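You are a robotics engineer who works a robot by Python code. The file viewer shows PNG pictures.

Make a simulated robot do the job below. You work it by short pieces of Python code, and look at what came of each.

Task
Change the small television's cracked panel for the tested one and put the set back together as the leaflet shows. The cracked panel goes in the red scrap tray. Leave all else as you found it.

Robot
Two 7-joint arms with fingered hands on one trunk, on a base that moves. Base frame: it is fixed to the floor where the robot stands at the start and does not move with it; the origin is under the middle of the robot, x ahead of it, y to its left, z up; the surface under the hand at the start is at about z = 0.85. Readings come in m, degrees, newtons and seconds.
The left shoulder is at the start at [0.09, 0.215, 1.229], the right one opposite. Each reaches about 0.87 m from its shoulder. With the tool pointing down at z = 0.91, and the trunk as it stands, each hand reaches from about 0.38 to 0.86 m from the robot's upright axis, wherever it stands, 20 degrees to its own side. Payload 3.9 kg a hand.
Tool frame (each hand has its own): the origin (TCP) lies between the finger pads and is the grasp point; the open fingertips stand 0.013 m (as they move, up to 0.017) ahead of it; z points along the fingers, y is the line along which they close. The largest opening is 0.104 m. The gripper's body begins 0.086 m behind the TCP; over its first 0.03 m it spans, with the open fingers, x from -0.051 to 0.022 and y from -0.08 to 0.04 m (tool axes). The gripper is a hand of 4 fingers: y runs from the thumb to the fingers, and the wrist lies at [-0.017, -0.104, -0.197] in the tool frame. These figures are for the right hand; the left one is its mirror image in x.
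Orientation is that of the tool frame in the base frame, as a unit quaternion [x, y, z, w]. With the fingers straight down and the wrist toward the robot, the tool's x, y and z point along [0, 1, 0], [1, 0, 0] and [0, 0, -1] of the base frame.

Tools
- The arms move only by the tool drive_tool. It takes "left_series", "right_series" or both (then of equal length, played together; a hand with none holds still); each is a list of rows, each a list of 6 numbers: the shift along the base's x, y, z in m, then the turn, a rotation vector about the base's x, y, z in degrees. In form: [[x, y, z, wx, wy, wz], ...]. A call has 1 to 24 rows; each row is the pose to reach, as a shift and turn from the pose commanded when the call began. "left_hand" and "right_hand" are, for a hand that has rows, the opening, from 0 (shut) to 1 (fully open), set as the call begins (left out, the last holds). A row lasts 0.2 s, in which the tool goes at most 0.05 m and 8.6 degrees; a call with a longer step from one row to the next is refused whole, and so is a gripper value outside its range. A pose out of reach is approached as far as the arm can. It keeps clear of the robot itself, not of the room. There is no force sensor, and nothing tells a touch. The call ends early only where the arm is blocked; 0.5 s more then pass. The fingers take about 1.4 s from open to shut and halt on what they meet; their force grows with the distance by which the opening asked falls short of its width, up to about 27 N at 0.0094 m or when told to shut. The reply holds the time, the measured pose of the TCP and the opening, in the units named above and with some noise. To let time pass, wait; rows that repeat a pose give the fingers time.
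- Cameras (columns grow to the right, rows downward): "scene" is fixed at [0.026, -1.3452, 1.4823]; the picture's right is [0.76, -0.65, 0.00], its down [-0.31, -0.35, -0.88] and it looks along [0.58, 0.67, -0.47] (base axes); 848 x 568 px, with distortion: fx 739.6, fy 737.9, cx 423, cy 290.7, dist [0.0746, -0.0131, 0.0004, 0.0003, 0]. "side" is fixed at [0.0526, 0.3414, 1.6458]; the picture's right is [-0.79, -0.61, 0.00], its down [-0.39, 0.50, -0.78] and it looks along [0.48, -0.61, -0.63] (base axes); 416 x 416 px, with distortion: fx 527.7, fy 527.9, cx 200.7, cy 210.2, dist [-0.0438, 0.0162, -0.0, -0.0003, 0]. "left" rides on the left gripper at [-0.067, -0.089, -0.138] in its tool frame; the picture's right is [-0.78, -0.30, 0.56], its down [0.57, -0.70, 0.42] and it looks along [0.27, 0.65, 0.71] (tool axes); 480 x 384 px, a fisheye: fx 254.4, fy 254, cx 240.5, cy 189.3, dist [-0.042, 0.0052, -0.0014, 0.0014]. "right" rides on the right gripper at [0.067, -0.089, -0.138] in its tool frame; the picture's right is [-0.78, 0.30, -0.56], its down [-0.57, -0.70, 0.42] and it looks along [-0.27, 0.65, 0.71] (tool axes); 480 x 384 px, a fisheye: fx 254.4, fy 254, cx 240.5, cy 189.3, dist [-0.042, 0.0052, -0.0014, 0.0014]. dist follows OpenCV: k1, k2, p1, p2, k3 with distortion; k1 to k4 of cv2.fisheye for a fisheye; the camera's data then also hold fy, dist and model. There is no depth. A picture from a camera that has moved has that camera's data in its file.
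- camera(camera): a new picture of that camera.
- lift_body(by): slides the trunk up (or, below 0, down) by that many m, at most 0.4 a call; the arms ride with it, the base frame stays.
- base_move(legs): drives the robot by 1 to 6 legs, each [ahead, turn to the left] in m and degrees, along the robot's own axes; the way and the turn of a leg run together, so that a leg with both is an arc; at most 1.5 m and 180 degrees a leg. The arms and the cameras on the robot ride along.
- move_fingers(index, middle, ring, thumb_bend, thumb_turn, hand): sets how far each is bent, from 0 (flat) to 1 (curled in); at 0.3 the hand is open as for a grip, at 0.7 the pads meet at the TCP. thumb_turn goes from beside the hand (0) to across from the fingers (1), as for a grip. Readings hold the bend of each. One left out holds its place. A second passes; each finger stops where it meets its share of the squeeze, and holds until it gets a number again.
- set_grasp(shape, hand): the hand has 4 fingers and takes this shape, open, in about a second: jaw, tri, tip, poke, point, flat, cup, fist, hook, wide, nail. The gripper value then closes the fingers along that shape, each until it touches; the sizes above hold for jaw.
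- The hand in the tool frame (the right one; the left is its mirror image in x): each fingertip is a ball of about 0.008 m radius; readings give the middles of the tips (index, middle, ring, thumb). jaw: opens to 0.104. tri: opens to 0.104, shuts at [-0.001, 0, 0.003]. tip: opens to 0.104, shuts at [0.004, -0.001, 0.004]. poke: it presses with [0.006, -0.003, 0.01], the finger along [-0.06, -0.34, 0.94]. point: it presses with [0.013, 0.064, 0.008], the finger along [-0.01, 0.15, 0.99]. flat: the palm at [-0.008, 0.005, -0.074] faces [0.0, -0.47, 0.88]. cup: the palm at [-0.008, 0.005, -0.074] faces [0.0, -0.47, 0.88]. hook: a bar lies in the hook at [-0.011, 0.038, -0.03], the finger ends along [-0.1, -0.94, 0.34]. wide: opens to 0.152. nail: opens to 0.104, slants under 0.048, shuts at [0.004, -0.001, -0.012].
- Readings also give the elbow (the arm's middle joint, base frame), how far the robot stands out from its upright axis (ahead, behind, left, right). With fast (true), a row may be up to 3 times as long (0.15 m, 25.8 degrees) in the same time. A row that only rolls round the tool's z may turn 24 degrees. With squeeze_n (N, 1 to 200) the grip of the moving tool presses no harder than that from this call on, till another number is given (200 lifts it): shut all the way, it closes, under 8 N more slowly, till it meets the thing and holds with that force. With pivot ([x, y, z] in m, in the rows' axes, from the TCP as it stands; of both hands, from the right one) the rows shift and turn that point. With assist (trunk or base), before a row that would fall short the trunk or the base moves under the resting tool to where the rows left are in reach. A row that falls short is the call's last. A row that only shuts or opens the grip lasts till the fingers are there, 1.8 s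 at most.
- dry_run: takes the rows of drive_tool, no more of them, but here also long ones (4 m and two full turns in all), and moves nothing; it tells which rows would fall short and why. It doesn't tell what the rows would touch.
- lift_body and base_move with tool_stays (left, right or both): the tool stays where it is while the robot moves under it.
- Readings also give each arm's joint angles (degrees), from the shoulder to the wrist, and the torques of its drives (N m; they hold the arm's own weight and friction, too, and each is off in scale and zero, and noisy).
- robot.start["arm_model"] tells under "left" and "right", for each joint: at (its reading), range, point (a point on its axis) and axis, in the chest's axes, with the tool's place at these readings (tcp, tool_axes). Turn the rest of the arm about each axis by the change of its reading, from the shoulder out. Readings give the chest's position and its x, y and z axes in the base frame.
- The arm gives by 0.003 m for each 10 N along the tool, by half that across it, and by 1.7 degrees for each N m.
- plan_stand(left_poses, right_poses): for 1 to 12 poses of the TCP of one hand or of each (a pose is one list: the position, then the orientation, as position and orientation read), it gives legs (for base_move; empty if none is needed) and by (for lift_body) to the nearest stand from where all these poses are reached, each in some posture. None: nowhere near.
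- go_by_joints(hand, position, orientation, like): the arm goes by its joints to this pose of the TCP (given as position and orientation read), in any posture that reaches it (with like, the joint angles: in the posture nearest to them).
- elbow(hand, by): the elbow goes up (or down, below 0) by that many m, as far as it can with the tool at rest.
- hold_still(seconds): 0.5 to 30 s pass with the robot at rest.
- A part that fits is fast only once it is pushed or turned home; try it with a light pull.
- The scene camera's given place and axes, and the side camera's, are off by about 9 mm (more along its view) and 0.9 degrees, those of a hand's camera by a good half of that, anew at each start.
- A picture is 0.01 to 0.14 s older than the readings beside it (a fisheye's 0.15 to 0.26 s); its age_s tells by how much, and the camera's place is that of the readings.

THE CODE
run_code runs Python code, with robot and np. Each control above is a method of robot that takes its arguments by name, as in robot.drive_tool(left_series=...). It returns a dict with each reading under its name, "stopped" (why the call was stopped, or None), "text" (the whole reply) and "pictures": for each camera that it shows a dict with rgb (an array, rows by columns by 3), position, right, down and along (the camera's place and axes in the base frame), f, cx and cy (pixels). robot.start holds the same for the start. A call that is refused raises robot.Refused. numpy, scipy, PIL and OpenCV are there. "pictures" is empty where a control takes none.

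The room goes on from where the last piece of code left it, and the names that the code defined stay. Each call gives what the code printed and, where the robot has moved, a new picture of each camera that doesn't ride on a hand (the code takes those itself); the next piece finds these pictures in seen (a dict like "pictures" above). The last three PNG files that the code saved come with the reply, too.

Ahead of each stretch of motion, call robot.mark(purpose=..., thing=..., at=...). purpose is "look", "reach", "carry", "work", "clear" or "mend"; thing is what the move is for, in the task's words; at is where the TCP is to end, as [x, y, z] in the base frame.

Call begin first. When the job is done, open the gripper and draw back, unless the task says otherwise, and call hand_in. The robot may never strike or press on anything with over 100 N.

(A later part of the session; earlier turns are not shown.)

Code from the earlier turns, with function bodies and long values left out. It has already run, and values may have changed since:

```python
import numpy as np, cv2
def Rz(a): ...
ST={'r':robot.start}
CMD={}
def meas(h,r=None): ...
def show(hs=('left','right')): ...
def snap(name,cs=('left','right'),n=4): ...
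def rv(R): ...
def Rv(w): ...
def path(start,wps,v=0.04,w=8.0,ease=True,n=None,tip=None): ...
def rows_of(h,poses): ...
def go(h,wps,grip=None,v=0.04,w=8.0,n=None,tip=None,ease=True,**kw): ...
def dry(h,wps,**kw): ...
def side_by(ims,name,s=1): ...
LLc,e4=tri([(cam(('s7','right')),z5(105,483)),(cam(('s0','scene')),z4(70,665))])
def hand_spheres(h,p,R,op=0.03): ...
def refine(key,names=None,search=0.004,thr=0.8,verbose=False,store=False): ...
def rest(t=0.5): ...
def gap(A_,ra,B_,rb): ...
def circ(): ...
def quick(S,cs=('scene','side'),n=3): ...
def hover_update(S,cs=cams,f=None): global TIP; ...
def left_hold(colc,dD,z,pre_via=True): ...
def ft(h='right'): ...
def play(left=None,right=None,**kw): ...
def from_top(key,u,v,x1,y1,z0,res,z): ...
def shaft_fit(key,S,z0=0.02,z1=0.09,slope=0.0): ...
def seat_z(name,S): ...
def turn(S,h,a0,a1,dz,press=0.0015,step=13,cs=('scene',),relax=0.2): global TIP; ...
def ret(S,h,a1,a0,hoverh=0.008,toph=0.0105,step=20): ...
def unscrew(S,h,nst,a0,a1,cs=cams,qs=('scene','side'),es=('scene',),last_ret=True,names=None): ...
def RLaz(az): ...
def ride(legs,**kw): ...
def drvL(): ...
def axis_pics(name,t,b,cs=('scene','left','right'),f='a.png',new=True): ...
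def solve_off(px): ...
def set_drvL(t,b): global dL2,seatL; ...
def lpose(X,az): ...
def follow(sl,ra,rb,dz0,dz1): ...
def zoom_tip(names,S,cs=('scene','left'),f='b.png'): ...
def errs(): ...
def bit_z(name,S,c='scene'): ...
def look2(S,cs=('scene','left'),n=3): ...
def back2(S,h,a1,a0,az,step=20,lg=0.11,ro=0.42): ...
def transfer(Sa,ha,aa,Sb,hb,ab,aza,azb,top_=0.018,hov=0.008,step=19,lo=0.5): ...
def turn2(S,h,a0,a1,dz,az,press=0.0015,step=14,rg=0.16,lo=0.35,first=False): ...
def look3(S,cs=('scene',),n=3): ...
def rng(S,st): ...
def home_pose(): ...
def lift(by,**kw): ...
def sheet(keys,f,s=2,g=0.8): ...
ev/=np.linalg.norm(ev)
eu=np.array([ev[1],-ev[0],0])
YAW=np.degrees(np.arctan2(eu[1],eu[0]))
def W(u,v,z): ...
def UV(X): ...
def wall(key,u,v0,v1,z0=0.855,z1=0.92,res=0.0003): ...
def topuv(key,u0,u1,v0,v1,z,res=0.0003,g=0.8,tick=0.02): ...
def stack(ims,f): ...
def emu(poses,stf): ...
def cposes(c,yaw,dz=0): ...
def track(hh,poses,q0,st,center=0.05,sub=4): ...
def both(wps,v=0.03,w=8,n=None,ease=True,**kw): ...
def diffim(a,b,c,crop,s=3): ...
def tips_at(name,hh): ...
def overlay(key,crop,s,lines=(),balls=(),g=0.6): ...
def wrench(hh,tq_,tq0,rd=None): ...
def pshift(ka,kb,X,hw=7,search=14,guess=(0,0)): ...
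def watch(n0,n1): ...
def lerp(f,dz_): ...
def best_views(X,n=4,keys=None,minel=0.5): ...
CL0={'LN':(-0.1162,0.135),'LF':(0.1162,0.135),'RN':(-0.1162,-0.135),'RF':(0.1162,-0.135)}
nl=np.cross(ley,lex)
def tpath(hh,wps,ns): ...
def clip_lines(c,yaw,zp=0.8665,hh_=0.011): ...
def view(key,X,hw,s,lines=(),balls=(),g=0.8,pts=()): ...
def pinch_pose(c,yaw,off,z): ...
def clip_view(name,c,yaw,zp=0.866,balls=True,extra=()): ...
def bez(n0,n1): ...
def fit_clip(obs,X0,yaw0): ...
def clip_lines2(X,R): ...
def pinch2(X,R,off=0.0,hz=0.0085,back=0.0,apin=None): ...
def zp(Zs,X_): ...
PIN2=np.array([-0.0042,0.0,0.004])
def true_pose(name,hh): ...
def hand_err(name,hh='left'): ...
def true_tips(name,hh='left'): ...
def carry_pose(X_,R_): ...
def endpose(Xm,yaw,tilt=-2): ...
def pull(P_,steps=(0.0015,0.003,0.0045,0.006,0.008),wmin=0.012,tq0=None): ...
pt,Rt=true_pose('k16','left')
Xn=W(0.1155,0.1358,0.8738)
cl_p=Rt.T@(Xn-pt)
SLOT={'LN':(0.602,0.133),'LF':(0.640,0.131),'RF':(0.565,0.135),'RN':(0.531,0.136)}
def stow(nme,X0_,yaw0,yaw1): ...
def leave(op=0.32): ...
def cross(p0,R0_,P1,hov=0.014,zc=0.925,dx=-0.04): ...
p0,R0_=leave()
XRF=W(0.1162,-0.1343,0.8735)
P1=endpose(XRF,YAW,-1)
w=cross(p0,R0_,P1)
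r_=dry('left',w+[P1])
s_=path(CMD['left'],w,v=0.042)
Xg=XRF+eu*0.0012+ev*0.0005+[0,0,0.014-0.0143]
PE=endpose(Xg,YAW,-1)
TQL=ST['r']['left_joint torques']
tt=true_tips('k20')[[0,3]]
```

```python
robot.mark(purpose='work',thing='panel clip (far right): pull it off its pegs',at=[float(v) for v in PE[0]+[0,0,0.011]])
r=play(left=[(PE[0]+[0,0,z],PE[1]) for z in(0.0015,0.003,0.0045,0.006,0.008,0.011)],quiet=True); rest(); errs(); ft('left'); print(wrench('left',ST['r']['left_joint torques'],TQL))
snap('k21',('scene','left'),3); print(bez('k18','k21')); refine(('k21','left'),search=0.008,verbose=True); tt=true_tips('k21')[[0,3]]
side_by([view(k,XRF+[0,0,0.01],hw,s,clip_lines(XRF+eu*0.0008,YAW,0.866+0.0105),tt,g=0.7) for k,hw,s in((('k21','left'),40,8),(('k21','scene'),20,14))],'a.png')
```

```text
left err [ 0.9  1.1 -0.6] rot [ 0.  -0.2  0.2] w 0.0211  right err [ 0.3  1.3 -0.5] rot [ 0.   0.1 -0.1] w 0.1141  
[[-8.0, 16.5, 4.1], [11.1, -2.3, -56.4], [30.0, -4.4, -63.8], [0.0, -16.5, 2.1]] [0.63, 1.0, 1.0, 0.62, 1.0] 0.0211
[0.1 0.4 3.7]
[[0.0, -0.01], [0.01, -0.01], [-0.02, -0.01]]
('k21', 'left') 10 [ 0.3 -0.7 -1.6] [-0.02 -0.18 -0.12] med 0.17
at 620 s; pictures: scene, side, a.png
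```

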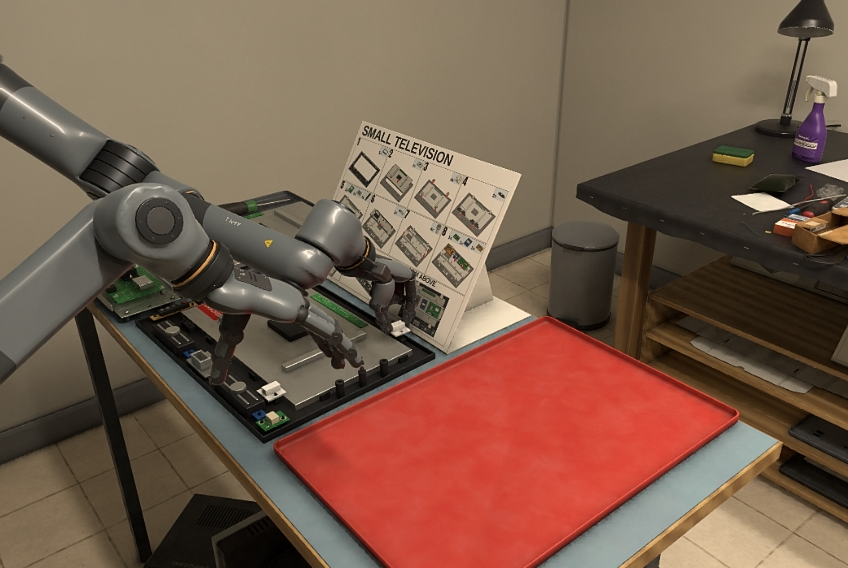

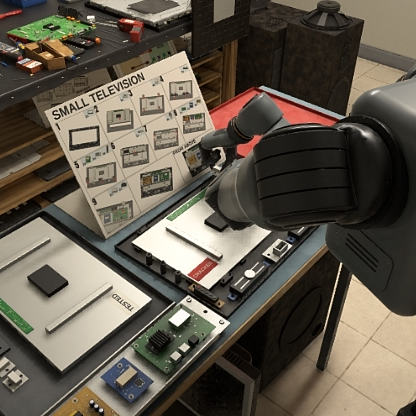

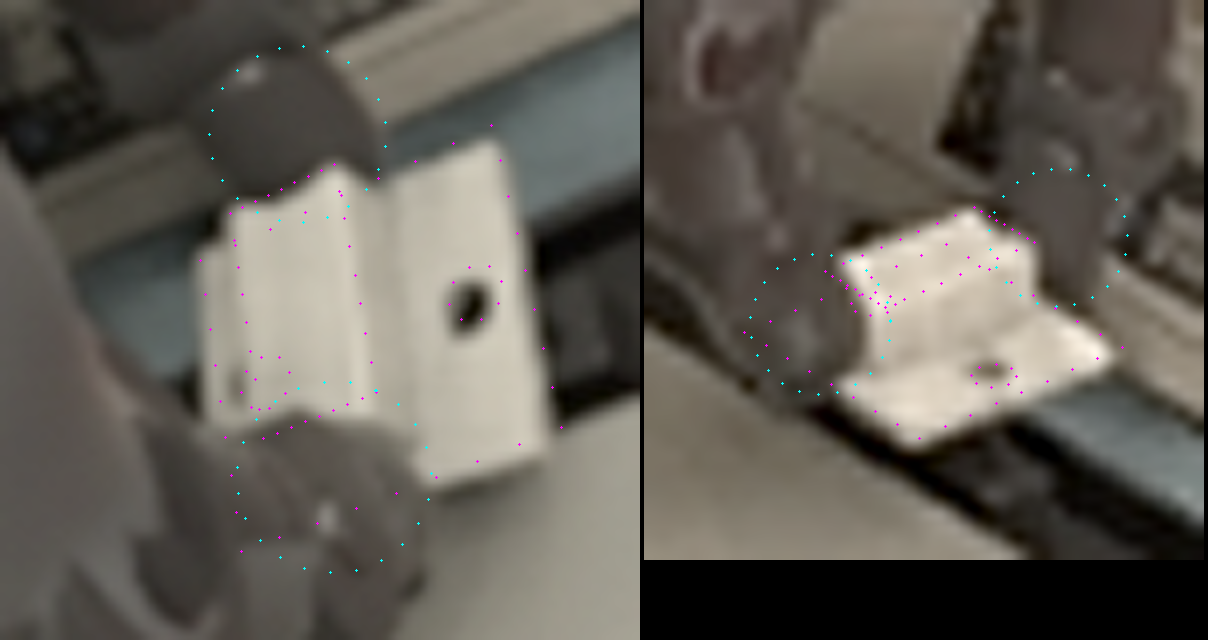

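```python
pt,Rt=true_pose('k21','left'); Xn=W(0.1162,-0.1343,0.8758); cl_p=Rt.T@(Xn-pt); cl_R=Rt.T@Rz(YAW-2); print(np.round(cl_p*1e3,1))
ok=stow('RF',Xn,YAW-2,YAW-90); print(ok)
if ok:
    errs(); p0,R0_=leave(0.31)
    APIN=19; PIN=np.array([-0.0042,0.0,0.0037])
    cRN=W(-0.1162,-0.1345,0); P1=pinch_pose(cRN,YAW,-0.007,0.8748)
    robot.mark(purpose='reach',thing='panel clip (near right)',at=[float(v) for v in P1[0]])
    w=cross(p0,R0_,P1,dx=0.02,zc=0.93); r_=dry('left',w+[P1])
    s_=path(CMD['left'],w,v=0.042); print(len(s_),min(gap(*hand_spheres('left',*a_,0.03),*hand_spheres('right',*CMD['right'],0.12)) for a_ in s_))
    if r_['text'].startswith('every'):
        r=play(left=s_[:3],quiet=True); snap('k22',('left',),2); r=play(left=s_[3:],lh=0.22); rest(); ft('left')
        snap('k23',('scene','left','right'),4); refine(('k23','left'),search=0.008,verbose=True); refine(('k23','right'),search=0.008,verbose=True); tt=true_tips('k23')[[0,3]]; print(np.round(hand_err('k23')*1e3,1),[UV(t).tolist() for t in tt])
        side_by([view(k,cRN+[0,0,0.874],hw,s,clip_lines(cRN,YAW,0.866),tt,g=0.7) for k,hw,s in((('k23','left'),40,7),(('k23','scene'),24,11),(('k23','right'),28,10))],'a.png'); sheet([('k22','left')],'b.png',s=2,g=0.6)
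```

```text
[-4.3 -3.2 10.4]
left err [ 0.8  0.3 -2.6] rot [-0.3 -0.4 -0.3] w 0.0216  right err [-0.   1.3 -0.3] rot [-0.  -0.1 -0.1] w 0.1141  
[[-8.0, 16.5, 4.1], [11.1, -2.3, -56.4], [30.0, -4.4, -63.8], [0.0, -16.5, 2.1]] [0.63, 1.0, 1.0, 0.62, 1.0] 0.0216
True
left err [ 0.2  0.4 -1.7] rot [-0.3 -0.4 -0.3] w 0.0216  right err [ 0.2  1.4 -0.3] rot [-0.  -0.1 -0.1] w 0.1141  
every row is in reach
left fingertips at the last pose, as now bent (base frame): [[0.444, -0.563, 0.874], [0.456, -0.535, 0.934], [0.474, -0.527, 0.941], [0.44, -0.519, 0.874]]
19 0.13066333717885814
left [ 0.4454 -0.5403  0.8929] w 0.0237 q [23.2, 18.0, -60.4, 105.0, 14.4, -64.0, 23.9]  err mm [-1.1  0.5  0.4] deg [-0.19 -0.26 -0.15]
t 632.1 stand [  0.0782  -0.259  -24.6891   1.3039]
[[-7.6, 17.8, 4.8], [10.8, -3.9, -46.6], [30.3, -6.8, -54.4], [-0.5, -19.8, 3.2]] [0.62, 0.93, 0.95, 0.61, 1.0] 0.0237
('k23', 'left') 3 [ 0.1 -0.6  0. ] [-0.03  0.32 -0.14] med 0.26
('k23', 'right') 6 [-0.3 -0.4 -0.2] [-0.06  0.06  0.08] med 0.17
[-1.6 -0.2  0.1] [[-0.1223, -0.1527, 0.8879], [-0.1276, -0.1148, 0.8893]]
at 633 s; pictures: scene, side, a.png, b.png
```

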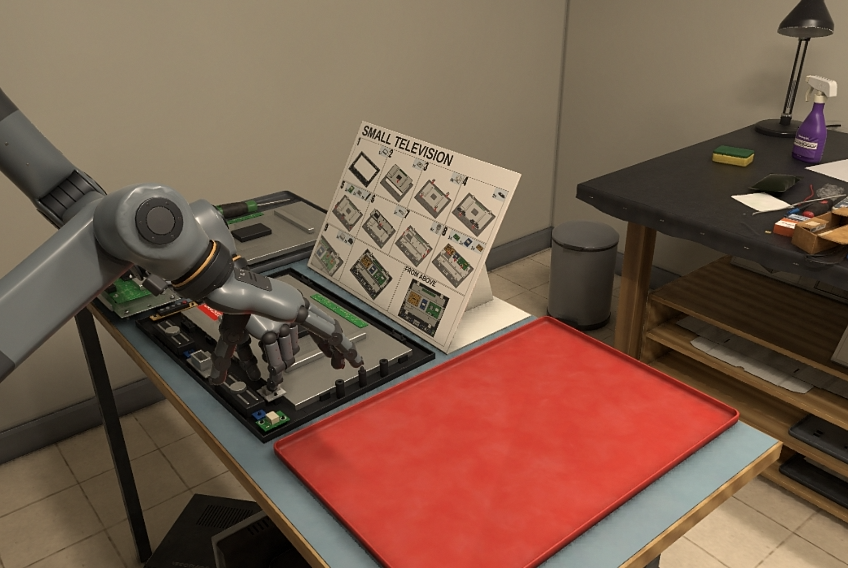

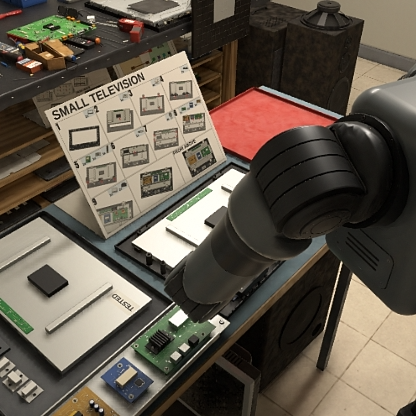

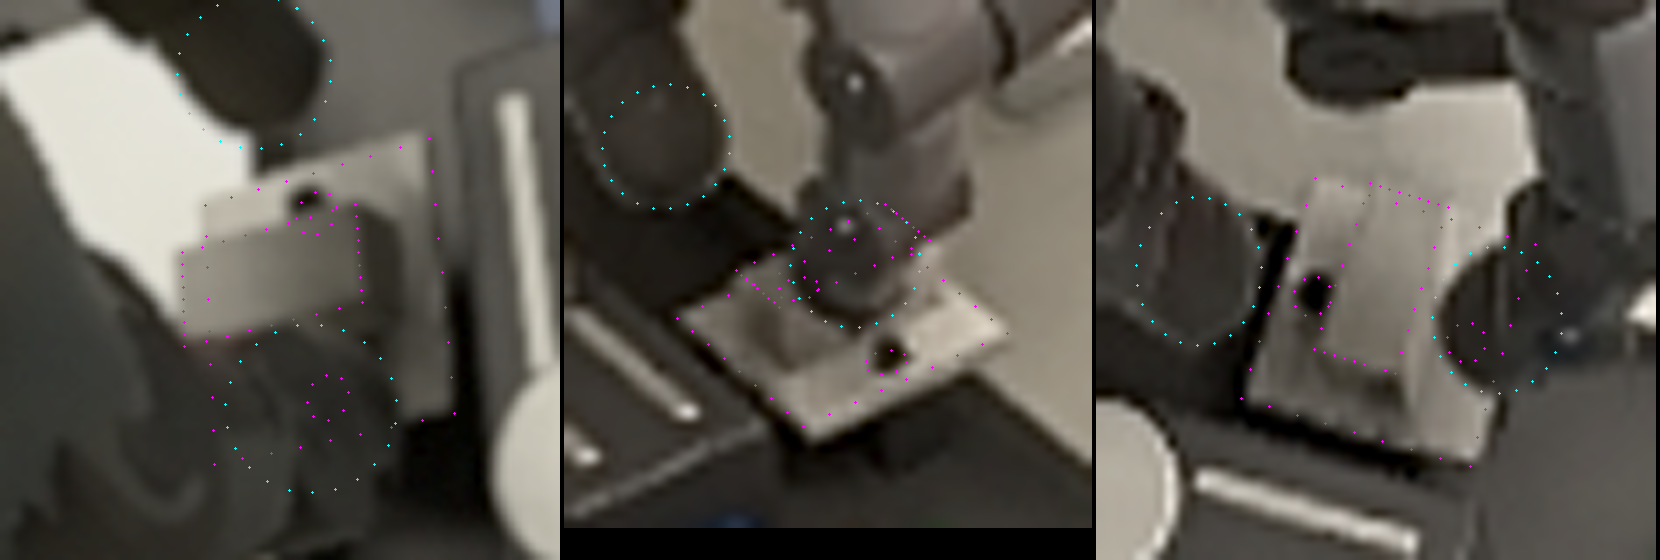

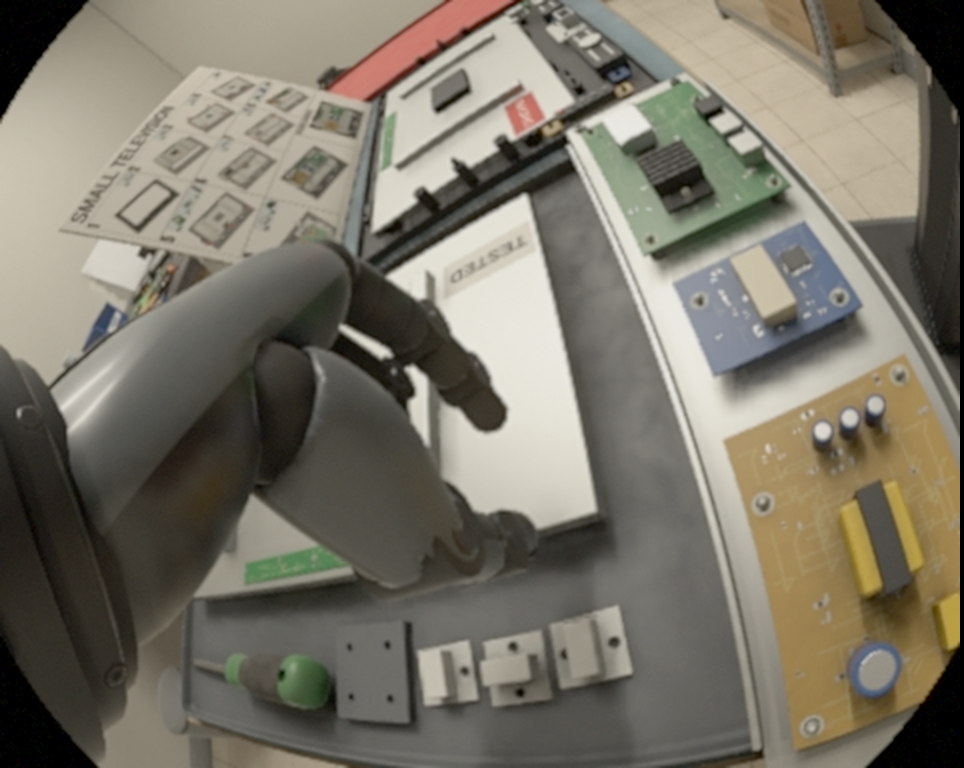

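```python
PE=(P1[0]+eu*0.002-ev*0.0009+[0,0,0.014-0.0141],P1[1])
r=go('left',[(PE[0]+[0,0,0.005],PE[1]),PE],v=0.007,quiet=True); TQL=ST['r']['left_joint torques']
r=play(left=[PE],lh=0.02,squeeze_n=11,quiet=True); rest(); ft('left'); errs()
snap('k24',('scene','left','right'),4); refine(('k24','left'),search=0.008,verbose=True); refine(('k24','right'),search=0.008); tt=true_tips('k24')[[0,3]]; print([UV(t).tolist() for t in tt])
cRN=W(-0.1162,-0.135,0)
side_by([view(k,cRN+[0,0,0.874],hw,s,clip_lines(cRN,YAW,0.866),tt,g=0.7) for k,hw,s in((('k24','left'),40,7),(('k24','scene'),24,11),(('k24','right'),28,10))],'a.png')
```

```text
[[-7.6, 13.9, 4.4], [10.6, -2.9, -50.1], [30.2, -7.1, -58.0], [0.2, -15.4, 3.4]] [0.64, 0.96, 0.98, 0.65, 1.0] 0.0119
left err [ 0.5 -1.   1.2] rot [-0.4 -0.3 -0.3] w 0.0119  right err [-0.6 -0.6 -1.5] rot [ 0.   0.1 -0.1] w 0.1141  
('k24', 'left') 3 [-0.2 -0.4  0.7] [-0.03  0.31 -0.03] med 0.28
[[-0.1204, -0.1512, 0.8756], [-0.1224, -0.1209, 0.8764]]
at 635 s; pictures: scene, side, a.png
```

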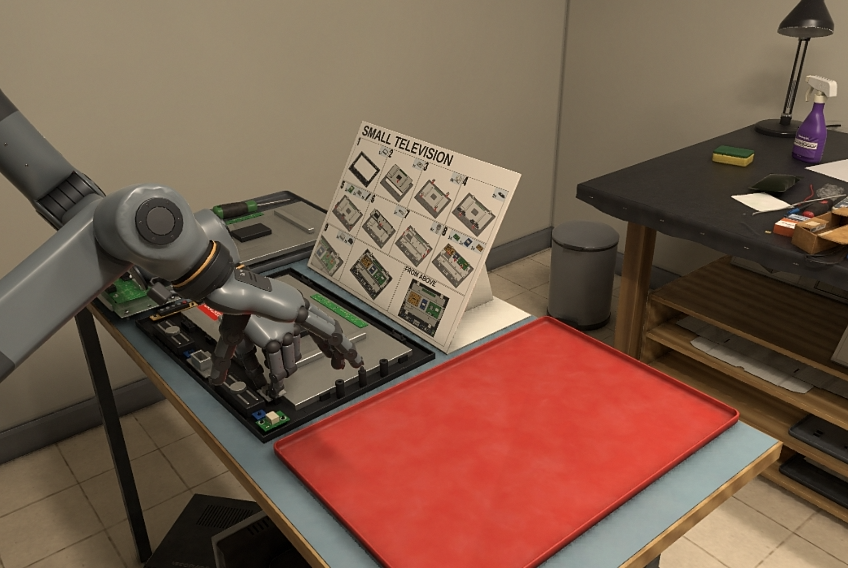

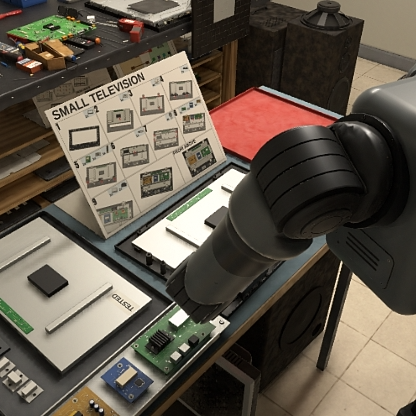

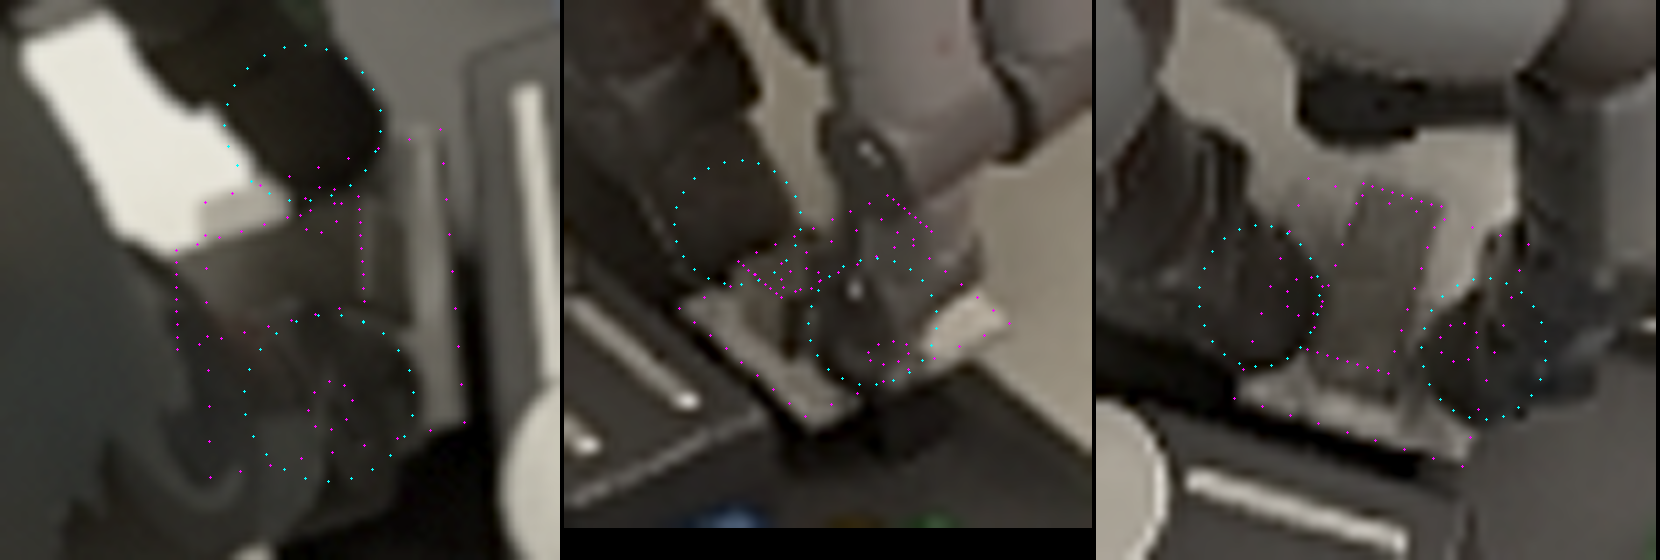

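```python
robot.mark(purpose='mend',thing='panel clip (near right): finger stood on the peg',at=[float(v) for v in PE[0]])
r=play(left=[PE],lh=0.19,quiet=True)
Xm=PE[0]+PE[1]@PIN; Rn=Rz(-2.5)@PE[1]; PE=(Xm-eu*0.0018+ev*0.0006+[0,0,-0.0012]-Rn@PIN,Rn)
r=play(left=[PE],quiet=True); TQL=ST['r']['left_joint torques']
r=play(left=[PE],lh=0.02,squeeze_n=11,quiet=True); rest(); ft('left'); errs()
snap('k25',('scene','left','right'),4); refine(('k25','left'),search=0.008,verbose=True); refine(('k25','right'),search=0.008); tt=true_tips('k25')[[0,3]]; print([UV(t).tolist() for t in tt])
side_by([view(k,cRN+[0,0,0.874],hw,s,clip_lines(cRN,YAW,0.866),tt,g=0.6) for k,hw,s in((('k25','left'),40,7),(('k25','scene'),24,11),(('k25','right'),28,10))],'a.png')
```

```text
[[-8.2, 13.6, 5.0], [10.5, -4.7, -50.5], [30.4, -7.0, -59.0], [0.5, -14.0, 2.7]] [0.64, 0.97, 0.99, 0.67, 1.0] 0.0095
left err [ 1.8 -0.4  2.9] rot [-0.6 -0.2 -0.2] w 0.0095  right err [ 0.4 -0.  -1.4] rot [-0.  -0.1 -0.1] w 0.1141  
('k25', 'left') 3 [ 0.4 -0.5  1. ] [-0.05  0.17 -0.09] med 0.36
[[-0.1213, -0.1501, 0.876], [-0.1207, -0.1212, 0.878]]
at 638 s; pictures: scene, side, a.png
```

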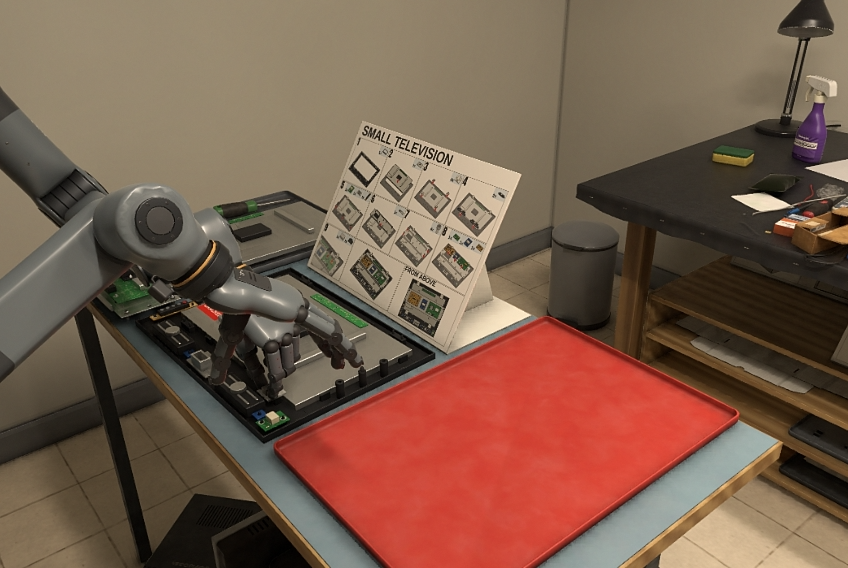

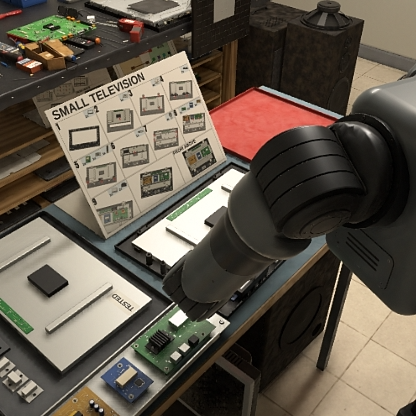

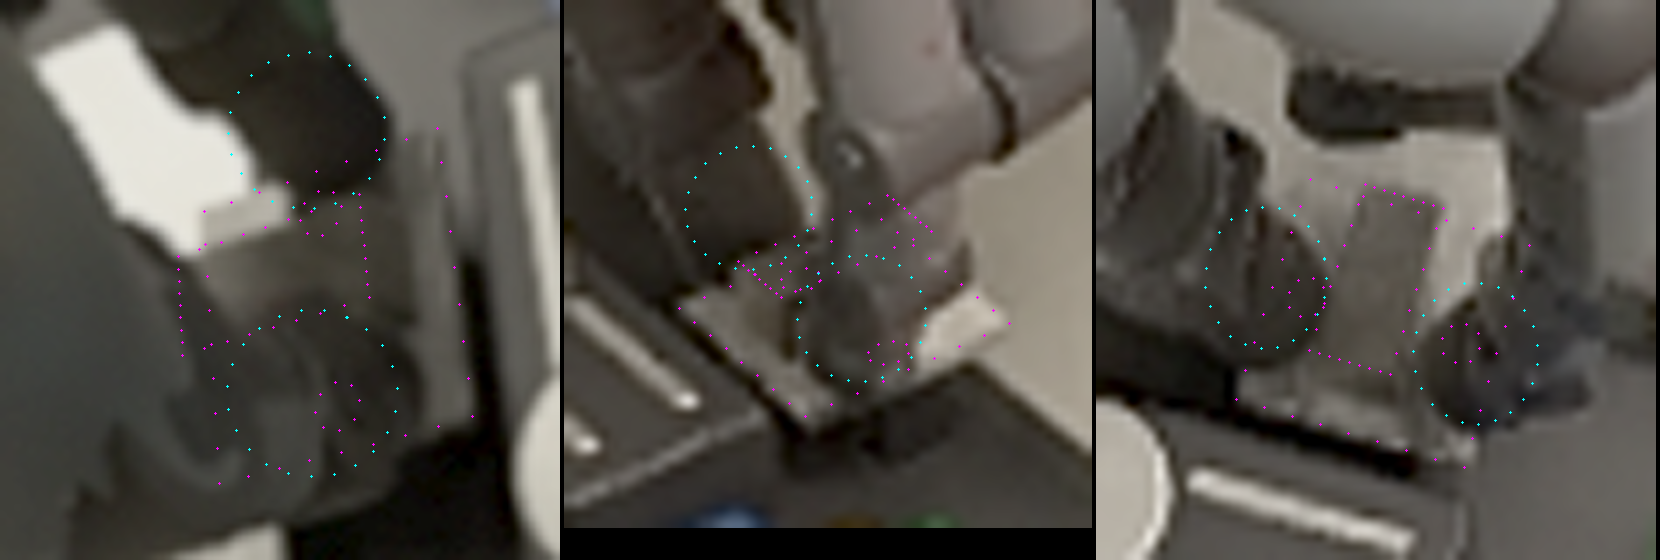

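```python
PE=(PE[0]-eu*0.0008,PE[1])
r=play(left=[(PE[0]+[0,0,0.005],PE[1])],lh=0.22,quiet=True)
r=play(left=[(PE[0]+[0,0,0.005],PE[1]),(PE[0]+[0,0,0.002],PE[1]),(PE[0]+[0,0,0.0003],PE[1])],quiet=True); rest(); TQL=ST['r']['left_joint torques']; errs(); ft('left')
snap('k26',('scene','left','right'),4); refine(('k26','left'),search=0.008,verbose=True); refine(('k26','right'),search=0.008); tt=true_tips('k26')[[0,3]]; print([UV(t).tolist() for t in tt])
side_by([view(k,cRN+[0,0,0.874],hw,s,clip_lines(cRN,YAW,0.866),tt,g=0.6) for k,hw,s in((('k26','left'),40,7),(('k26','scene'),24,11),(('k26','right'),28,10))],'a.png')
```

```text
left err [-0.6 -0.9  0.4] rot [-0.3 -0.  -0.2] w 0.0189  right err [ 0.3 -0.  -1.4] rot [-0.  -0.1 -0.1] w 0.1141  
[[-8.6, 14.6, 4.9], [10.5, -3.1, -50.3], [29.9, -7.5, -57.6], [-0.4, -15.3, 2.2]] [0.64, 0.96, 0.98, 0.63, 1.0] 0.0189
('k26', 'left') 2 [-0.6 -1.3 -1.2] [ 0.04  0.05 -0.1 ] med 0.24
[[-0.1254, -0.1523, 0.8718], [-0.1259, -0.1213, 0.8743]]
at 640 s; pictures: scene, side, a.png
```

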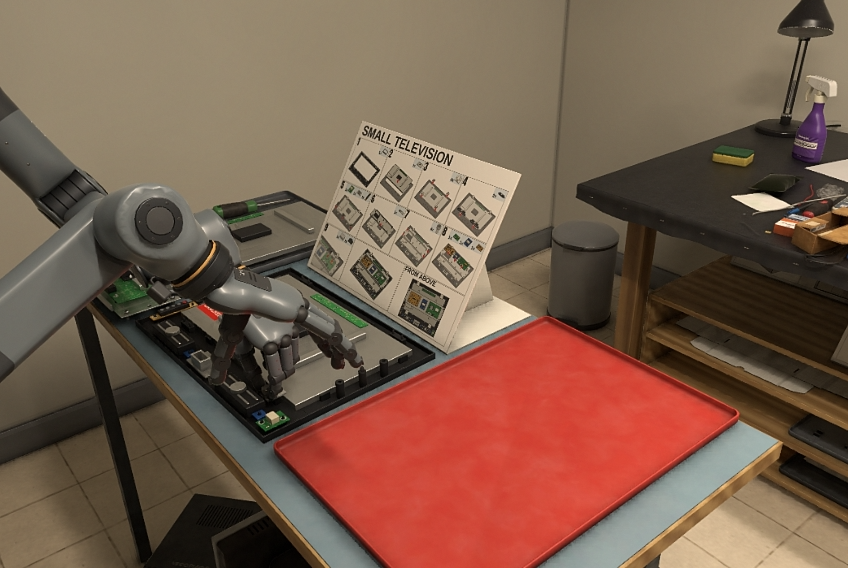

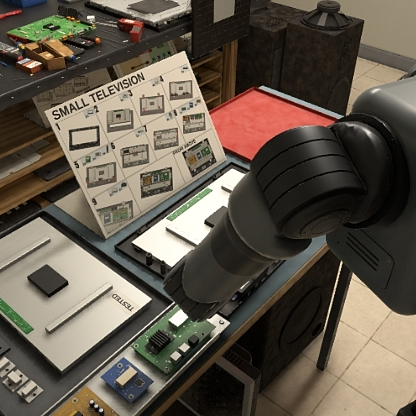

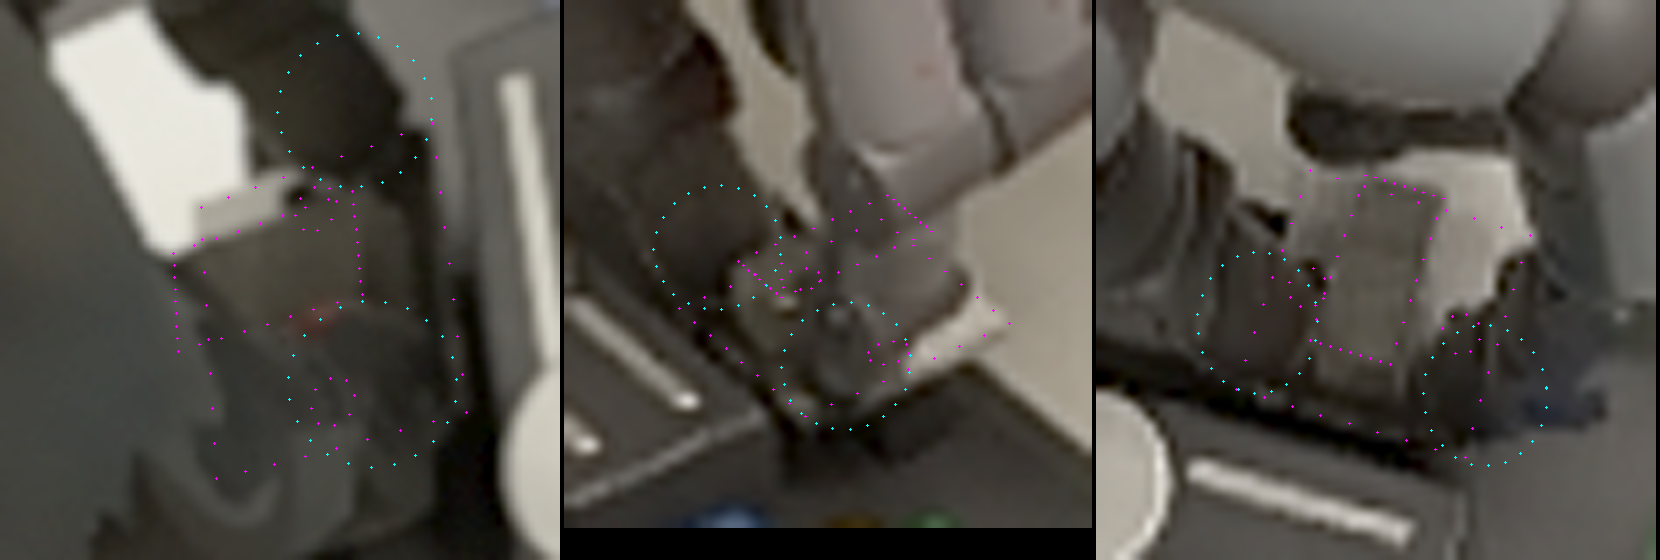

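```python
PE=(PE[0]+eu*0.0011+ev*0.0005+[0,0,0.0001],PE[1])
r=play(left=[PE],quiet=True); r=play(left=[PE],lh=0.02,squeeze_n=11,quiet=True); ft('left'); errs()
snap('k27',('scene','left','right'),3); refine(('k27','left'),search=0.008,verbose=True); refine(('k27','right'),search=0.008); tt=true_tips('k27')[[0,3]]; print([UV(t).tolist() for t in tt])
ims=[view(k,cRN+[0,0,0.874],hw,s,clip_lines(cRN,YAW,0.866),tt,g=0.6) for k,hw,s in((('k27','left'),40,7),(('k27','scene'),24,11),(('k27','right'),28,10))]; side_by(ims,'a.png')
robot.mark(purpose='work',thing='panel clip (near right): pull it off its pegs',at=[float(v) for v in PE[0]+[0,0,0.012]])
ok=pull(PE,steps=(0.002,0.004,0.006),wmin=0.005,tq0=TQL)
snap('k28',('scene','left','right'),3); print(bez('k26','k28')); refine(('k28','left'),search=0.008); refine(('k28','right'),search=0.008); tt=true_tips('k28')[[0,3]]
side_by([view(k,cRN+[0,0,0.878],hw,s,clip_lines(cRN,YAW,0.871),tt,g=0.6) for k,hw,s in((('k28','left'),40,7),(('k28','scene'),24,11),(('k28','right'),28,10))],'b.png')
```

```text
[[-8.4, 15.0, 4.1], [10.6, -3.9, -52.8], [30.8, -7.0, -61.5], [-0.3, -13.8, 1.4]] [0.64, 0.98, 1.0, 0.64, 1.0] 0.0173
left err [-1.4 -2.1  1.1] rot [-0.4  0.1 -0.2] w 0.0173  right err [ 0.1 -0.1 -1.4] rot [-0.  -0.1 -0.1] w 0.1141  
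('k27', 'left') 3 [ 0.  -1.   1.3] [-0.07  0.3  -0.07] med 0.28
[[-0.1247, -0.1533, 0.8754], [-0.1249, -0.1233, 0.8779]]
   0.002 err [-1.3 -1.9 -0.7] [1.8 2.5 2.9] w 0.0172 [[-7.8, 15.6, 3.6], [-0.3, -13.8, 1.4]]
   0.004 err [ 0.4 -1.8 -3.3] [1.6 2.9 6.9] w 0.0171 [[-7.8, 15.6, 3.6], [-0.3, -13.8, 1.4]]
   0.006 err [ 0.4 -1.5 -5.1] [2.2 2.2 8.3] w 0.017 [[-7.8, 15.6, 3.6], [0.8, -12.2, 1.9]]
[[0.01, 0.0], [-0.01, 0.0], [-0.02, -0.03]]
at 643 s; pictures: scene, side, a.png, b.png
```

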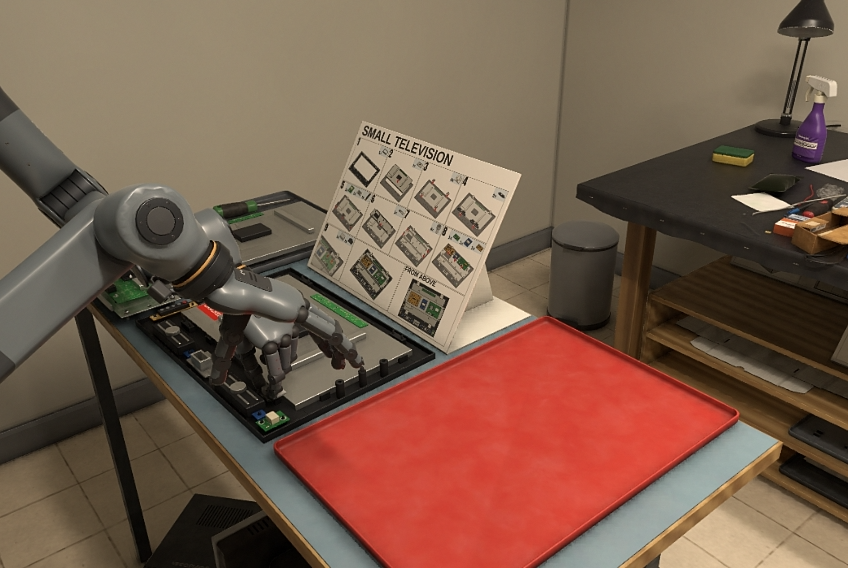

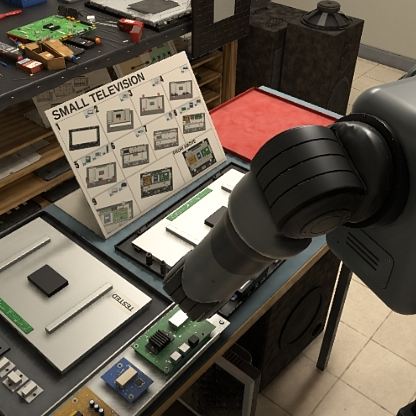

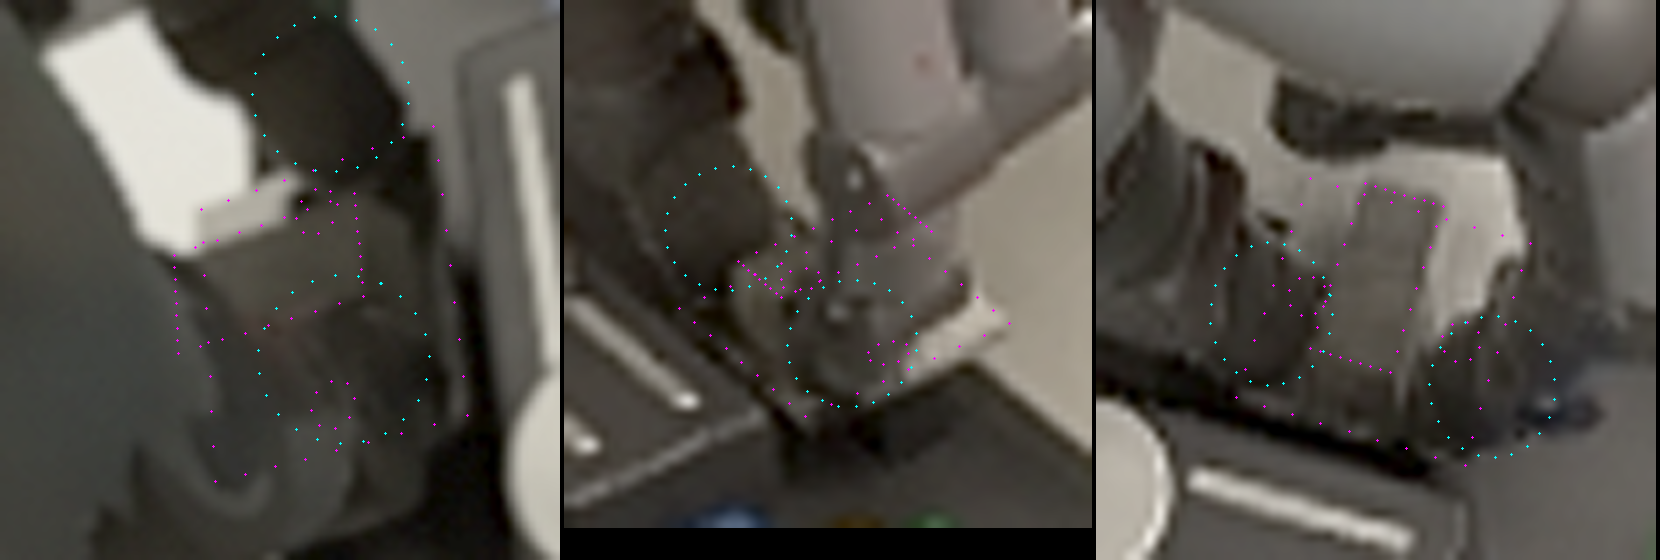

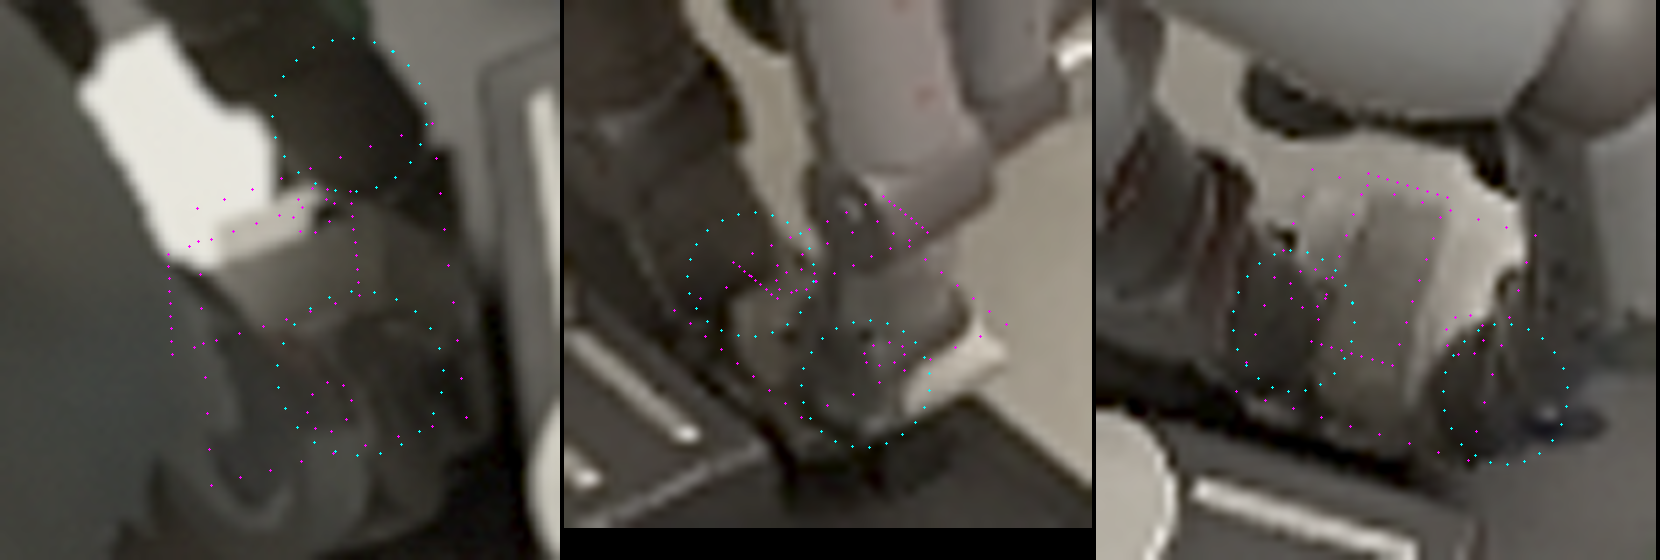

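```python
import inspect
print(PE, TQL, SLOT, CL0)
show()
```

```text
(array([ 0.44702579, -0.54083599,  0.8773    ]), array([[ 0.96640316,  0.25703098,  0.        ],
       [ 0.25703098, -0.96640316,  0.        ],
       [ 0.        ,  0.        , -1.        ]])) [8.77, -2.6, 3.61, 6.66, -0.61, 0.23, 0.03] {'LN': (0.602, 0.133), 'LF': (0.64, 0.131), 'RF': (0.565, 0.135), 'RN': (0.531, 0.136)} {'LN': (-0.1162, 0.135), 'LF': (0.1162, 0.135), 'RN': (-0.1162, -0.135), 'RF': (0.1162, -0.135)}
left [ 0.4474 -0.5423  0.8782] w 0.017 q [23.5, 18.5, -60.8, 103.1, 16.8, -61.2, 21.2]  err mm [ 0.4 -1.5 -5.1] deg [-0.01  0.11 -0.19]
right [ 0.3788 -0.7039  1.0177] w 0.1141 q [-9.8, 41.8, -7.9, 139.0, 22.5, -81.6, 32.8]  err mm [ 0.4 -0.8 -2.5] deg [ 0.08 -0.02 -0.11]
t 642.9 stand [  0.0776  -0.2604 -24.6967   1.3036]
at 643 s; pictures: none, as the robot has not moved
```

```python
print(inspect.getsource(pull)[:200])
snap('k29',cs=('left','scene','side'))
refine(('k29','left'),verbose=True)
c=W(-0.1162,-0.135,0.87)
side_by([view(('k29','left'),c,45,7),view(('k29','scene'),c,35,8),view(('k29','side'),c,30,9)],'a.png')
print(ST['r']['left_fingertips'], true_tips('k29'))
print(cl_p,cl_R,PIN,PIN2)
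```

```text
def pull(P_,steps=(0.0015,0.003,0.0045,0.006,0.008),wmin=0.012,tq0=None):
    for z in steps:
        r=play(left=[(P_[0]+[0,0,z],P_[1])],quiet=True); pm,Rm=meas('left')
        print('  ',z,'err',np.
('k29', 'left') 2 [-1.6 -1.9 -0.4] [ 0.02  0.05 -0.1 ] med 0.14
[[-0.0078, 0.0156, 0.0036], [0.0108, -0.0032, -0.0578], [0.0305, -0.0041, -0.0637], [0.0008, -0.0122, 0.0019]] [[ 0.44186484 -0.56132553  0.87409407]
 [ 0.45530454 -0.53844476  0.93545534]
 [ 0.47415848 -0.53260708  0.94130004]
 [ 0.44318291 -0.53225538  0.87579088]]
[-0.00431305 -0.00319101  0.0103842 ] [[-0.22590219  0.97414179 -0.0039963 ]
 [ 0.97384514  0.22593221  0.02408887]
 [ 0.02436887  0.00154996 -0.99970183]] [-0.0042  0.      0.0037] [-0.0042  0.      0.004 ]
at 643 s; pictures: a.png
```

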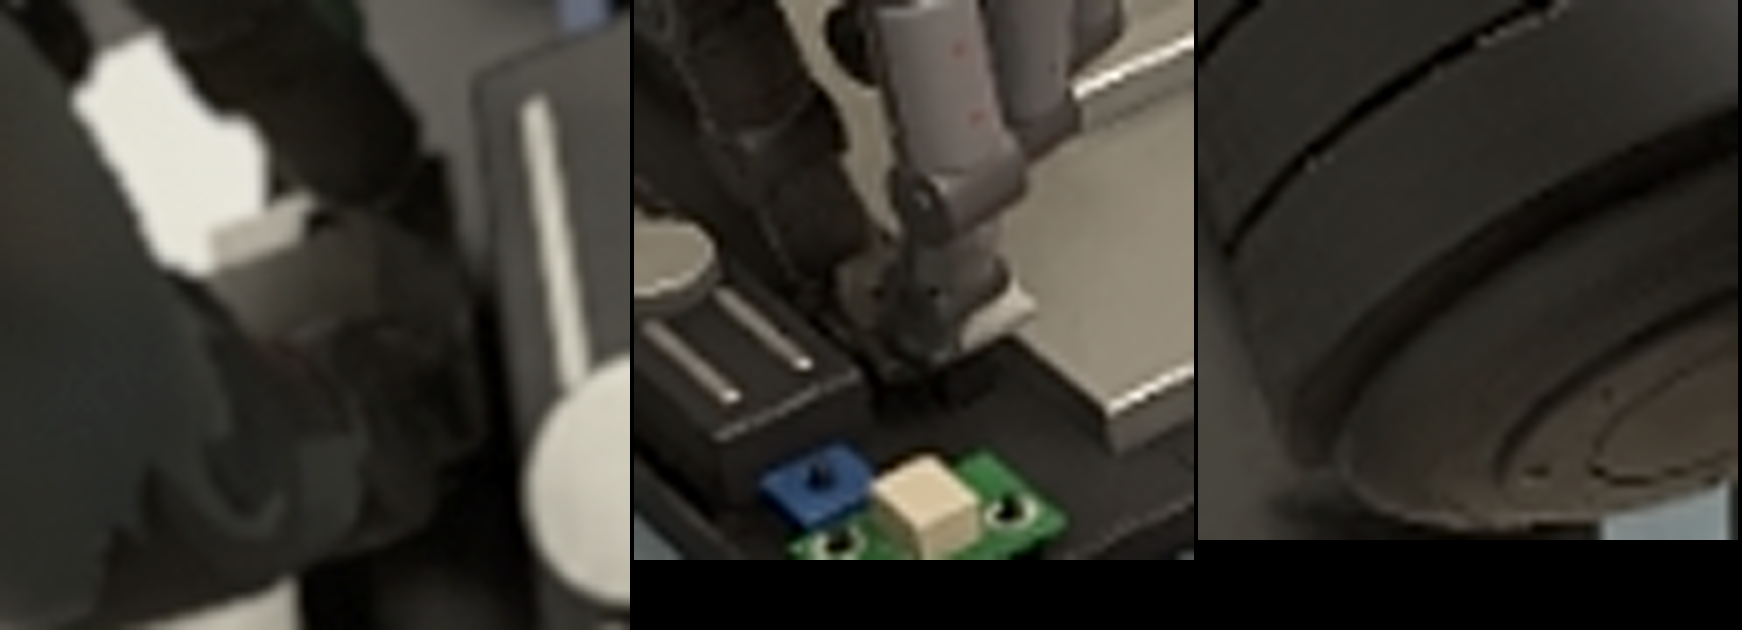

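```python
robot.mark(purpose='work',thing='panel clip, pull it off its pegs',at=[float(v) for v in PE[0]+[0,0,0.012]])
for z in (0.0075,0.009,0.0105):
    ok=pull(PE,steps=(z,),wmin=0.012,tq0=TQL)
    e=(meas('left')[0]-CMD['left'][0])[2]
    if not ok or e>-0.003: break
rest()
errs()
snap('k30',cs=('left','scene','side'))
c=W(-0.1162,-0.135,0.872)
side_by([view(('k30','left'),c,45,7),view(('k30','scene'),c,35,8)],'a.png')
print(bez('k29','k30'))
```

```text
0.0075 err [-0.9 -0.8 -1.7] [0.7 3.9 6.1] w 0.0164 [[-7.8, 14.8, 3.8], [0.9, -13.2, 3.1]]
left err [-0.9 -0.7 -1.7] rot [-0.1 -0.  -0.3] w 0.0164  right err [ 0.2 -0.6 -2.4] rot [ 0.   0.1 -0.1] w 0.1141  
[[0.0, -0.0], [-0.01, -0.02], [-0.0, 0.01]]
at 644 s; pictures: scene, side, a.png
```

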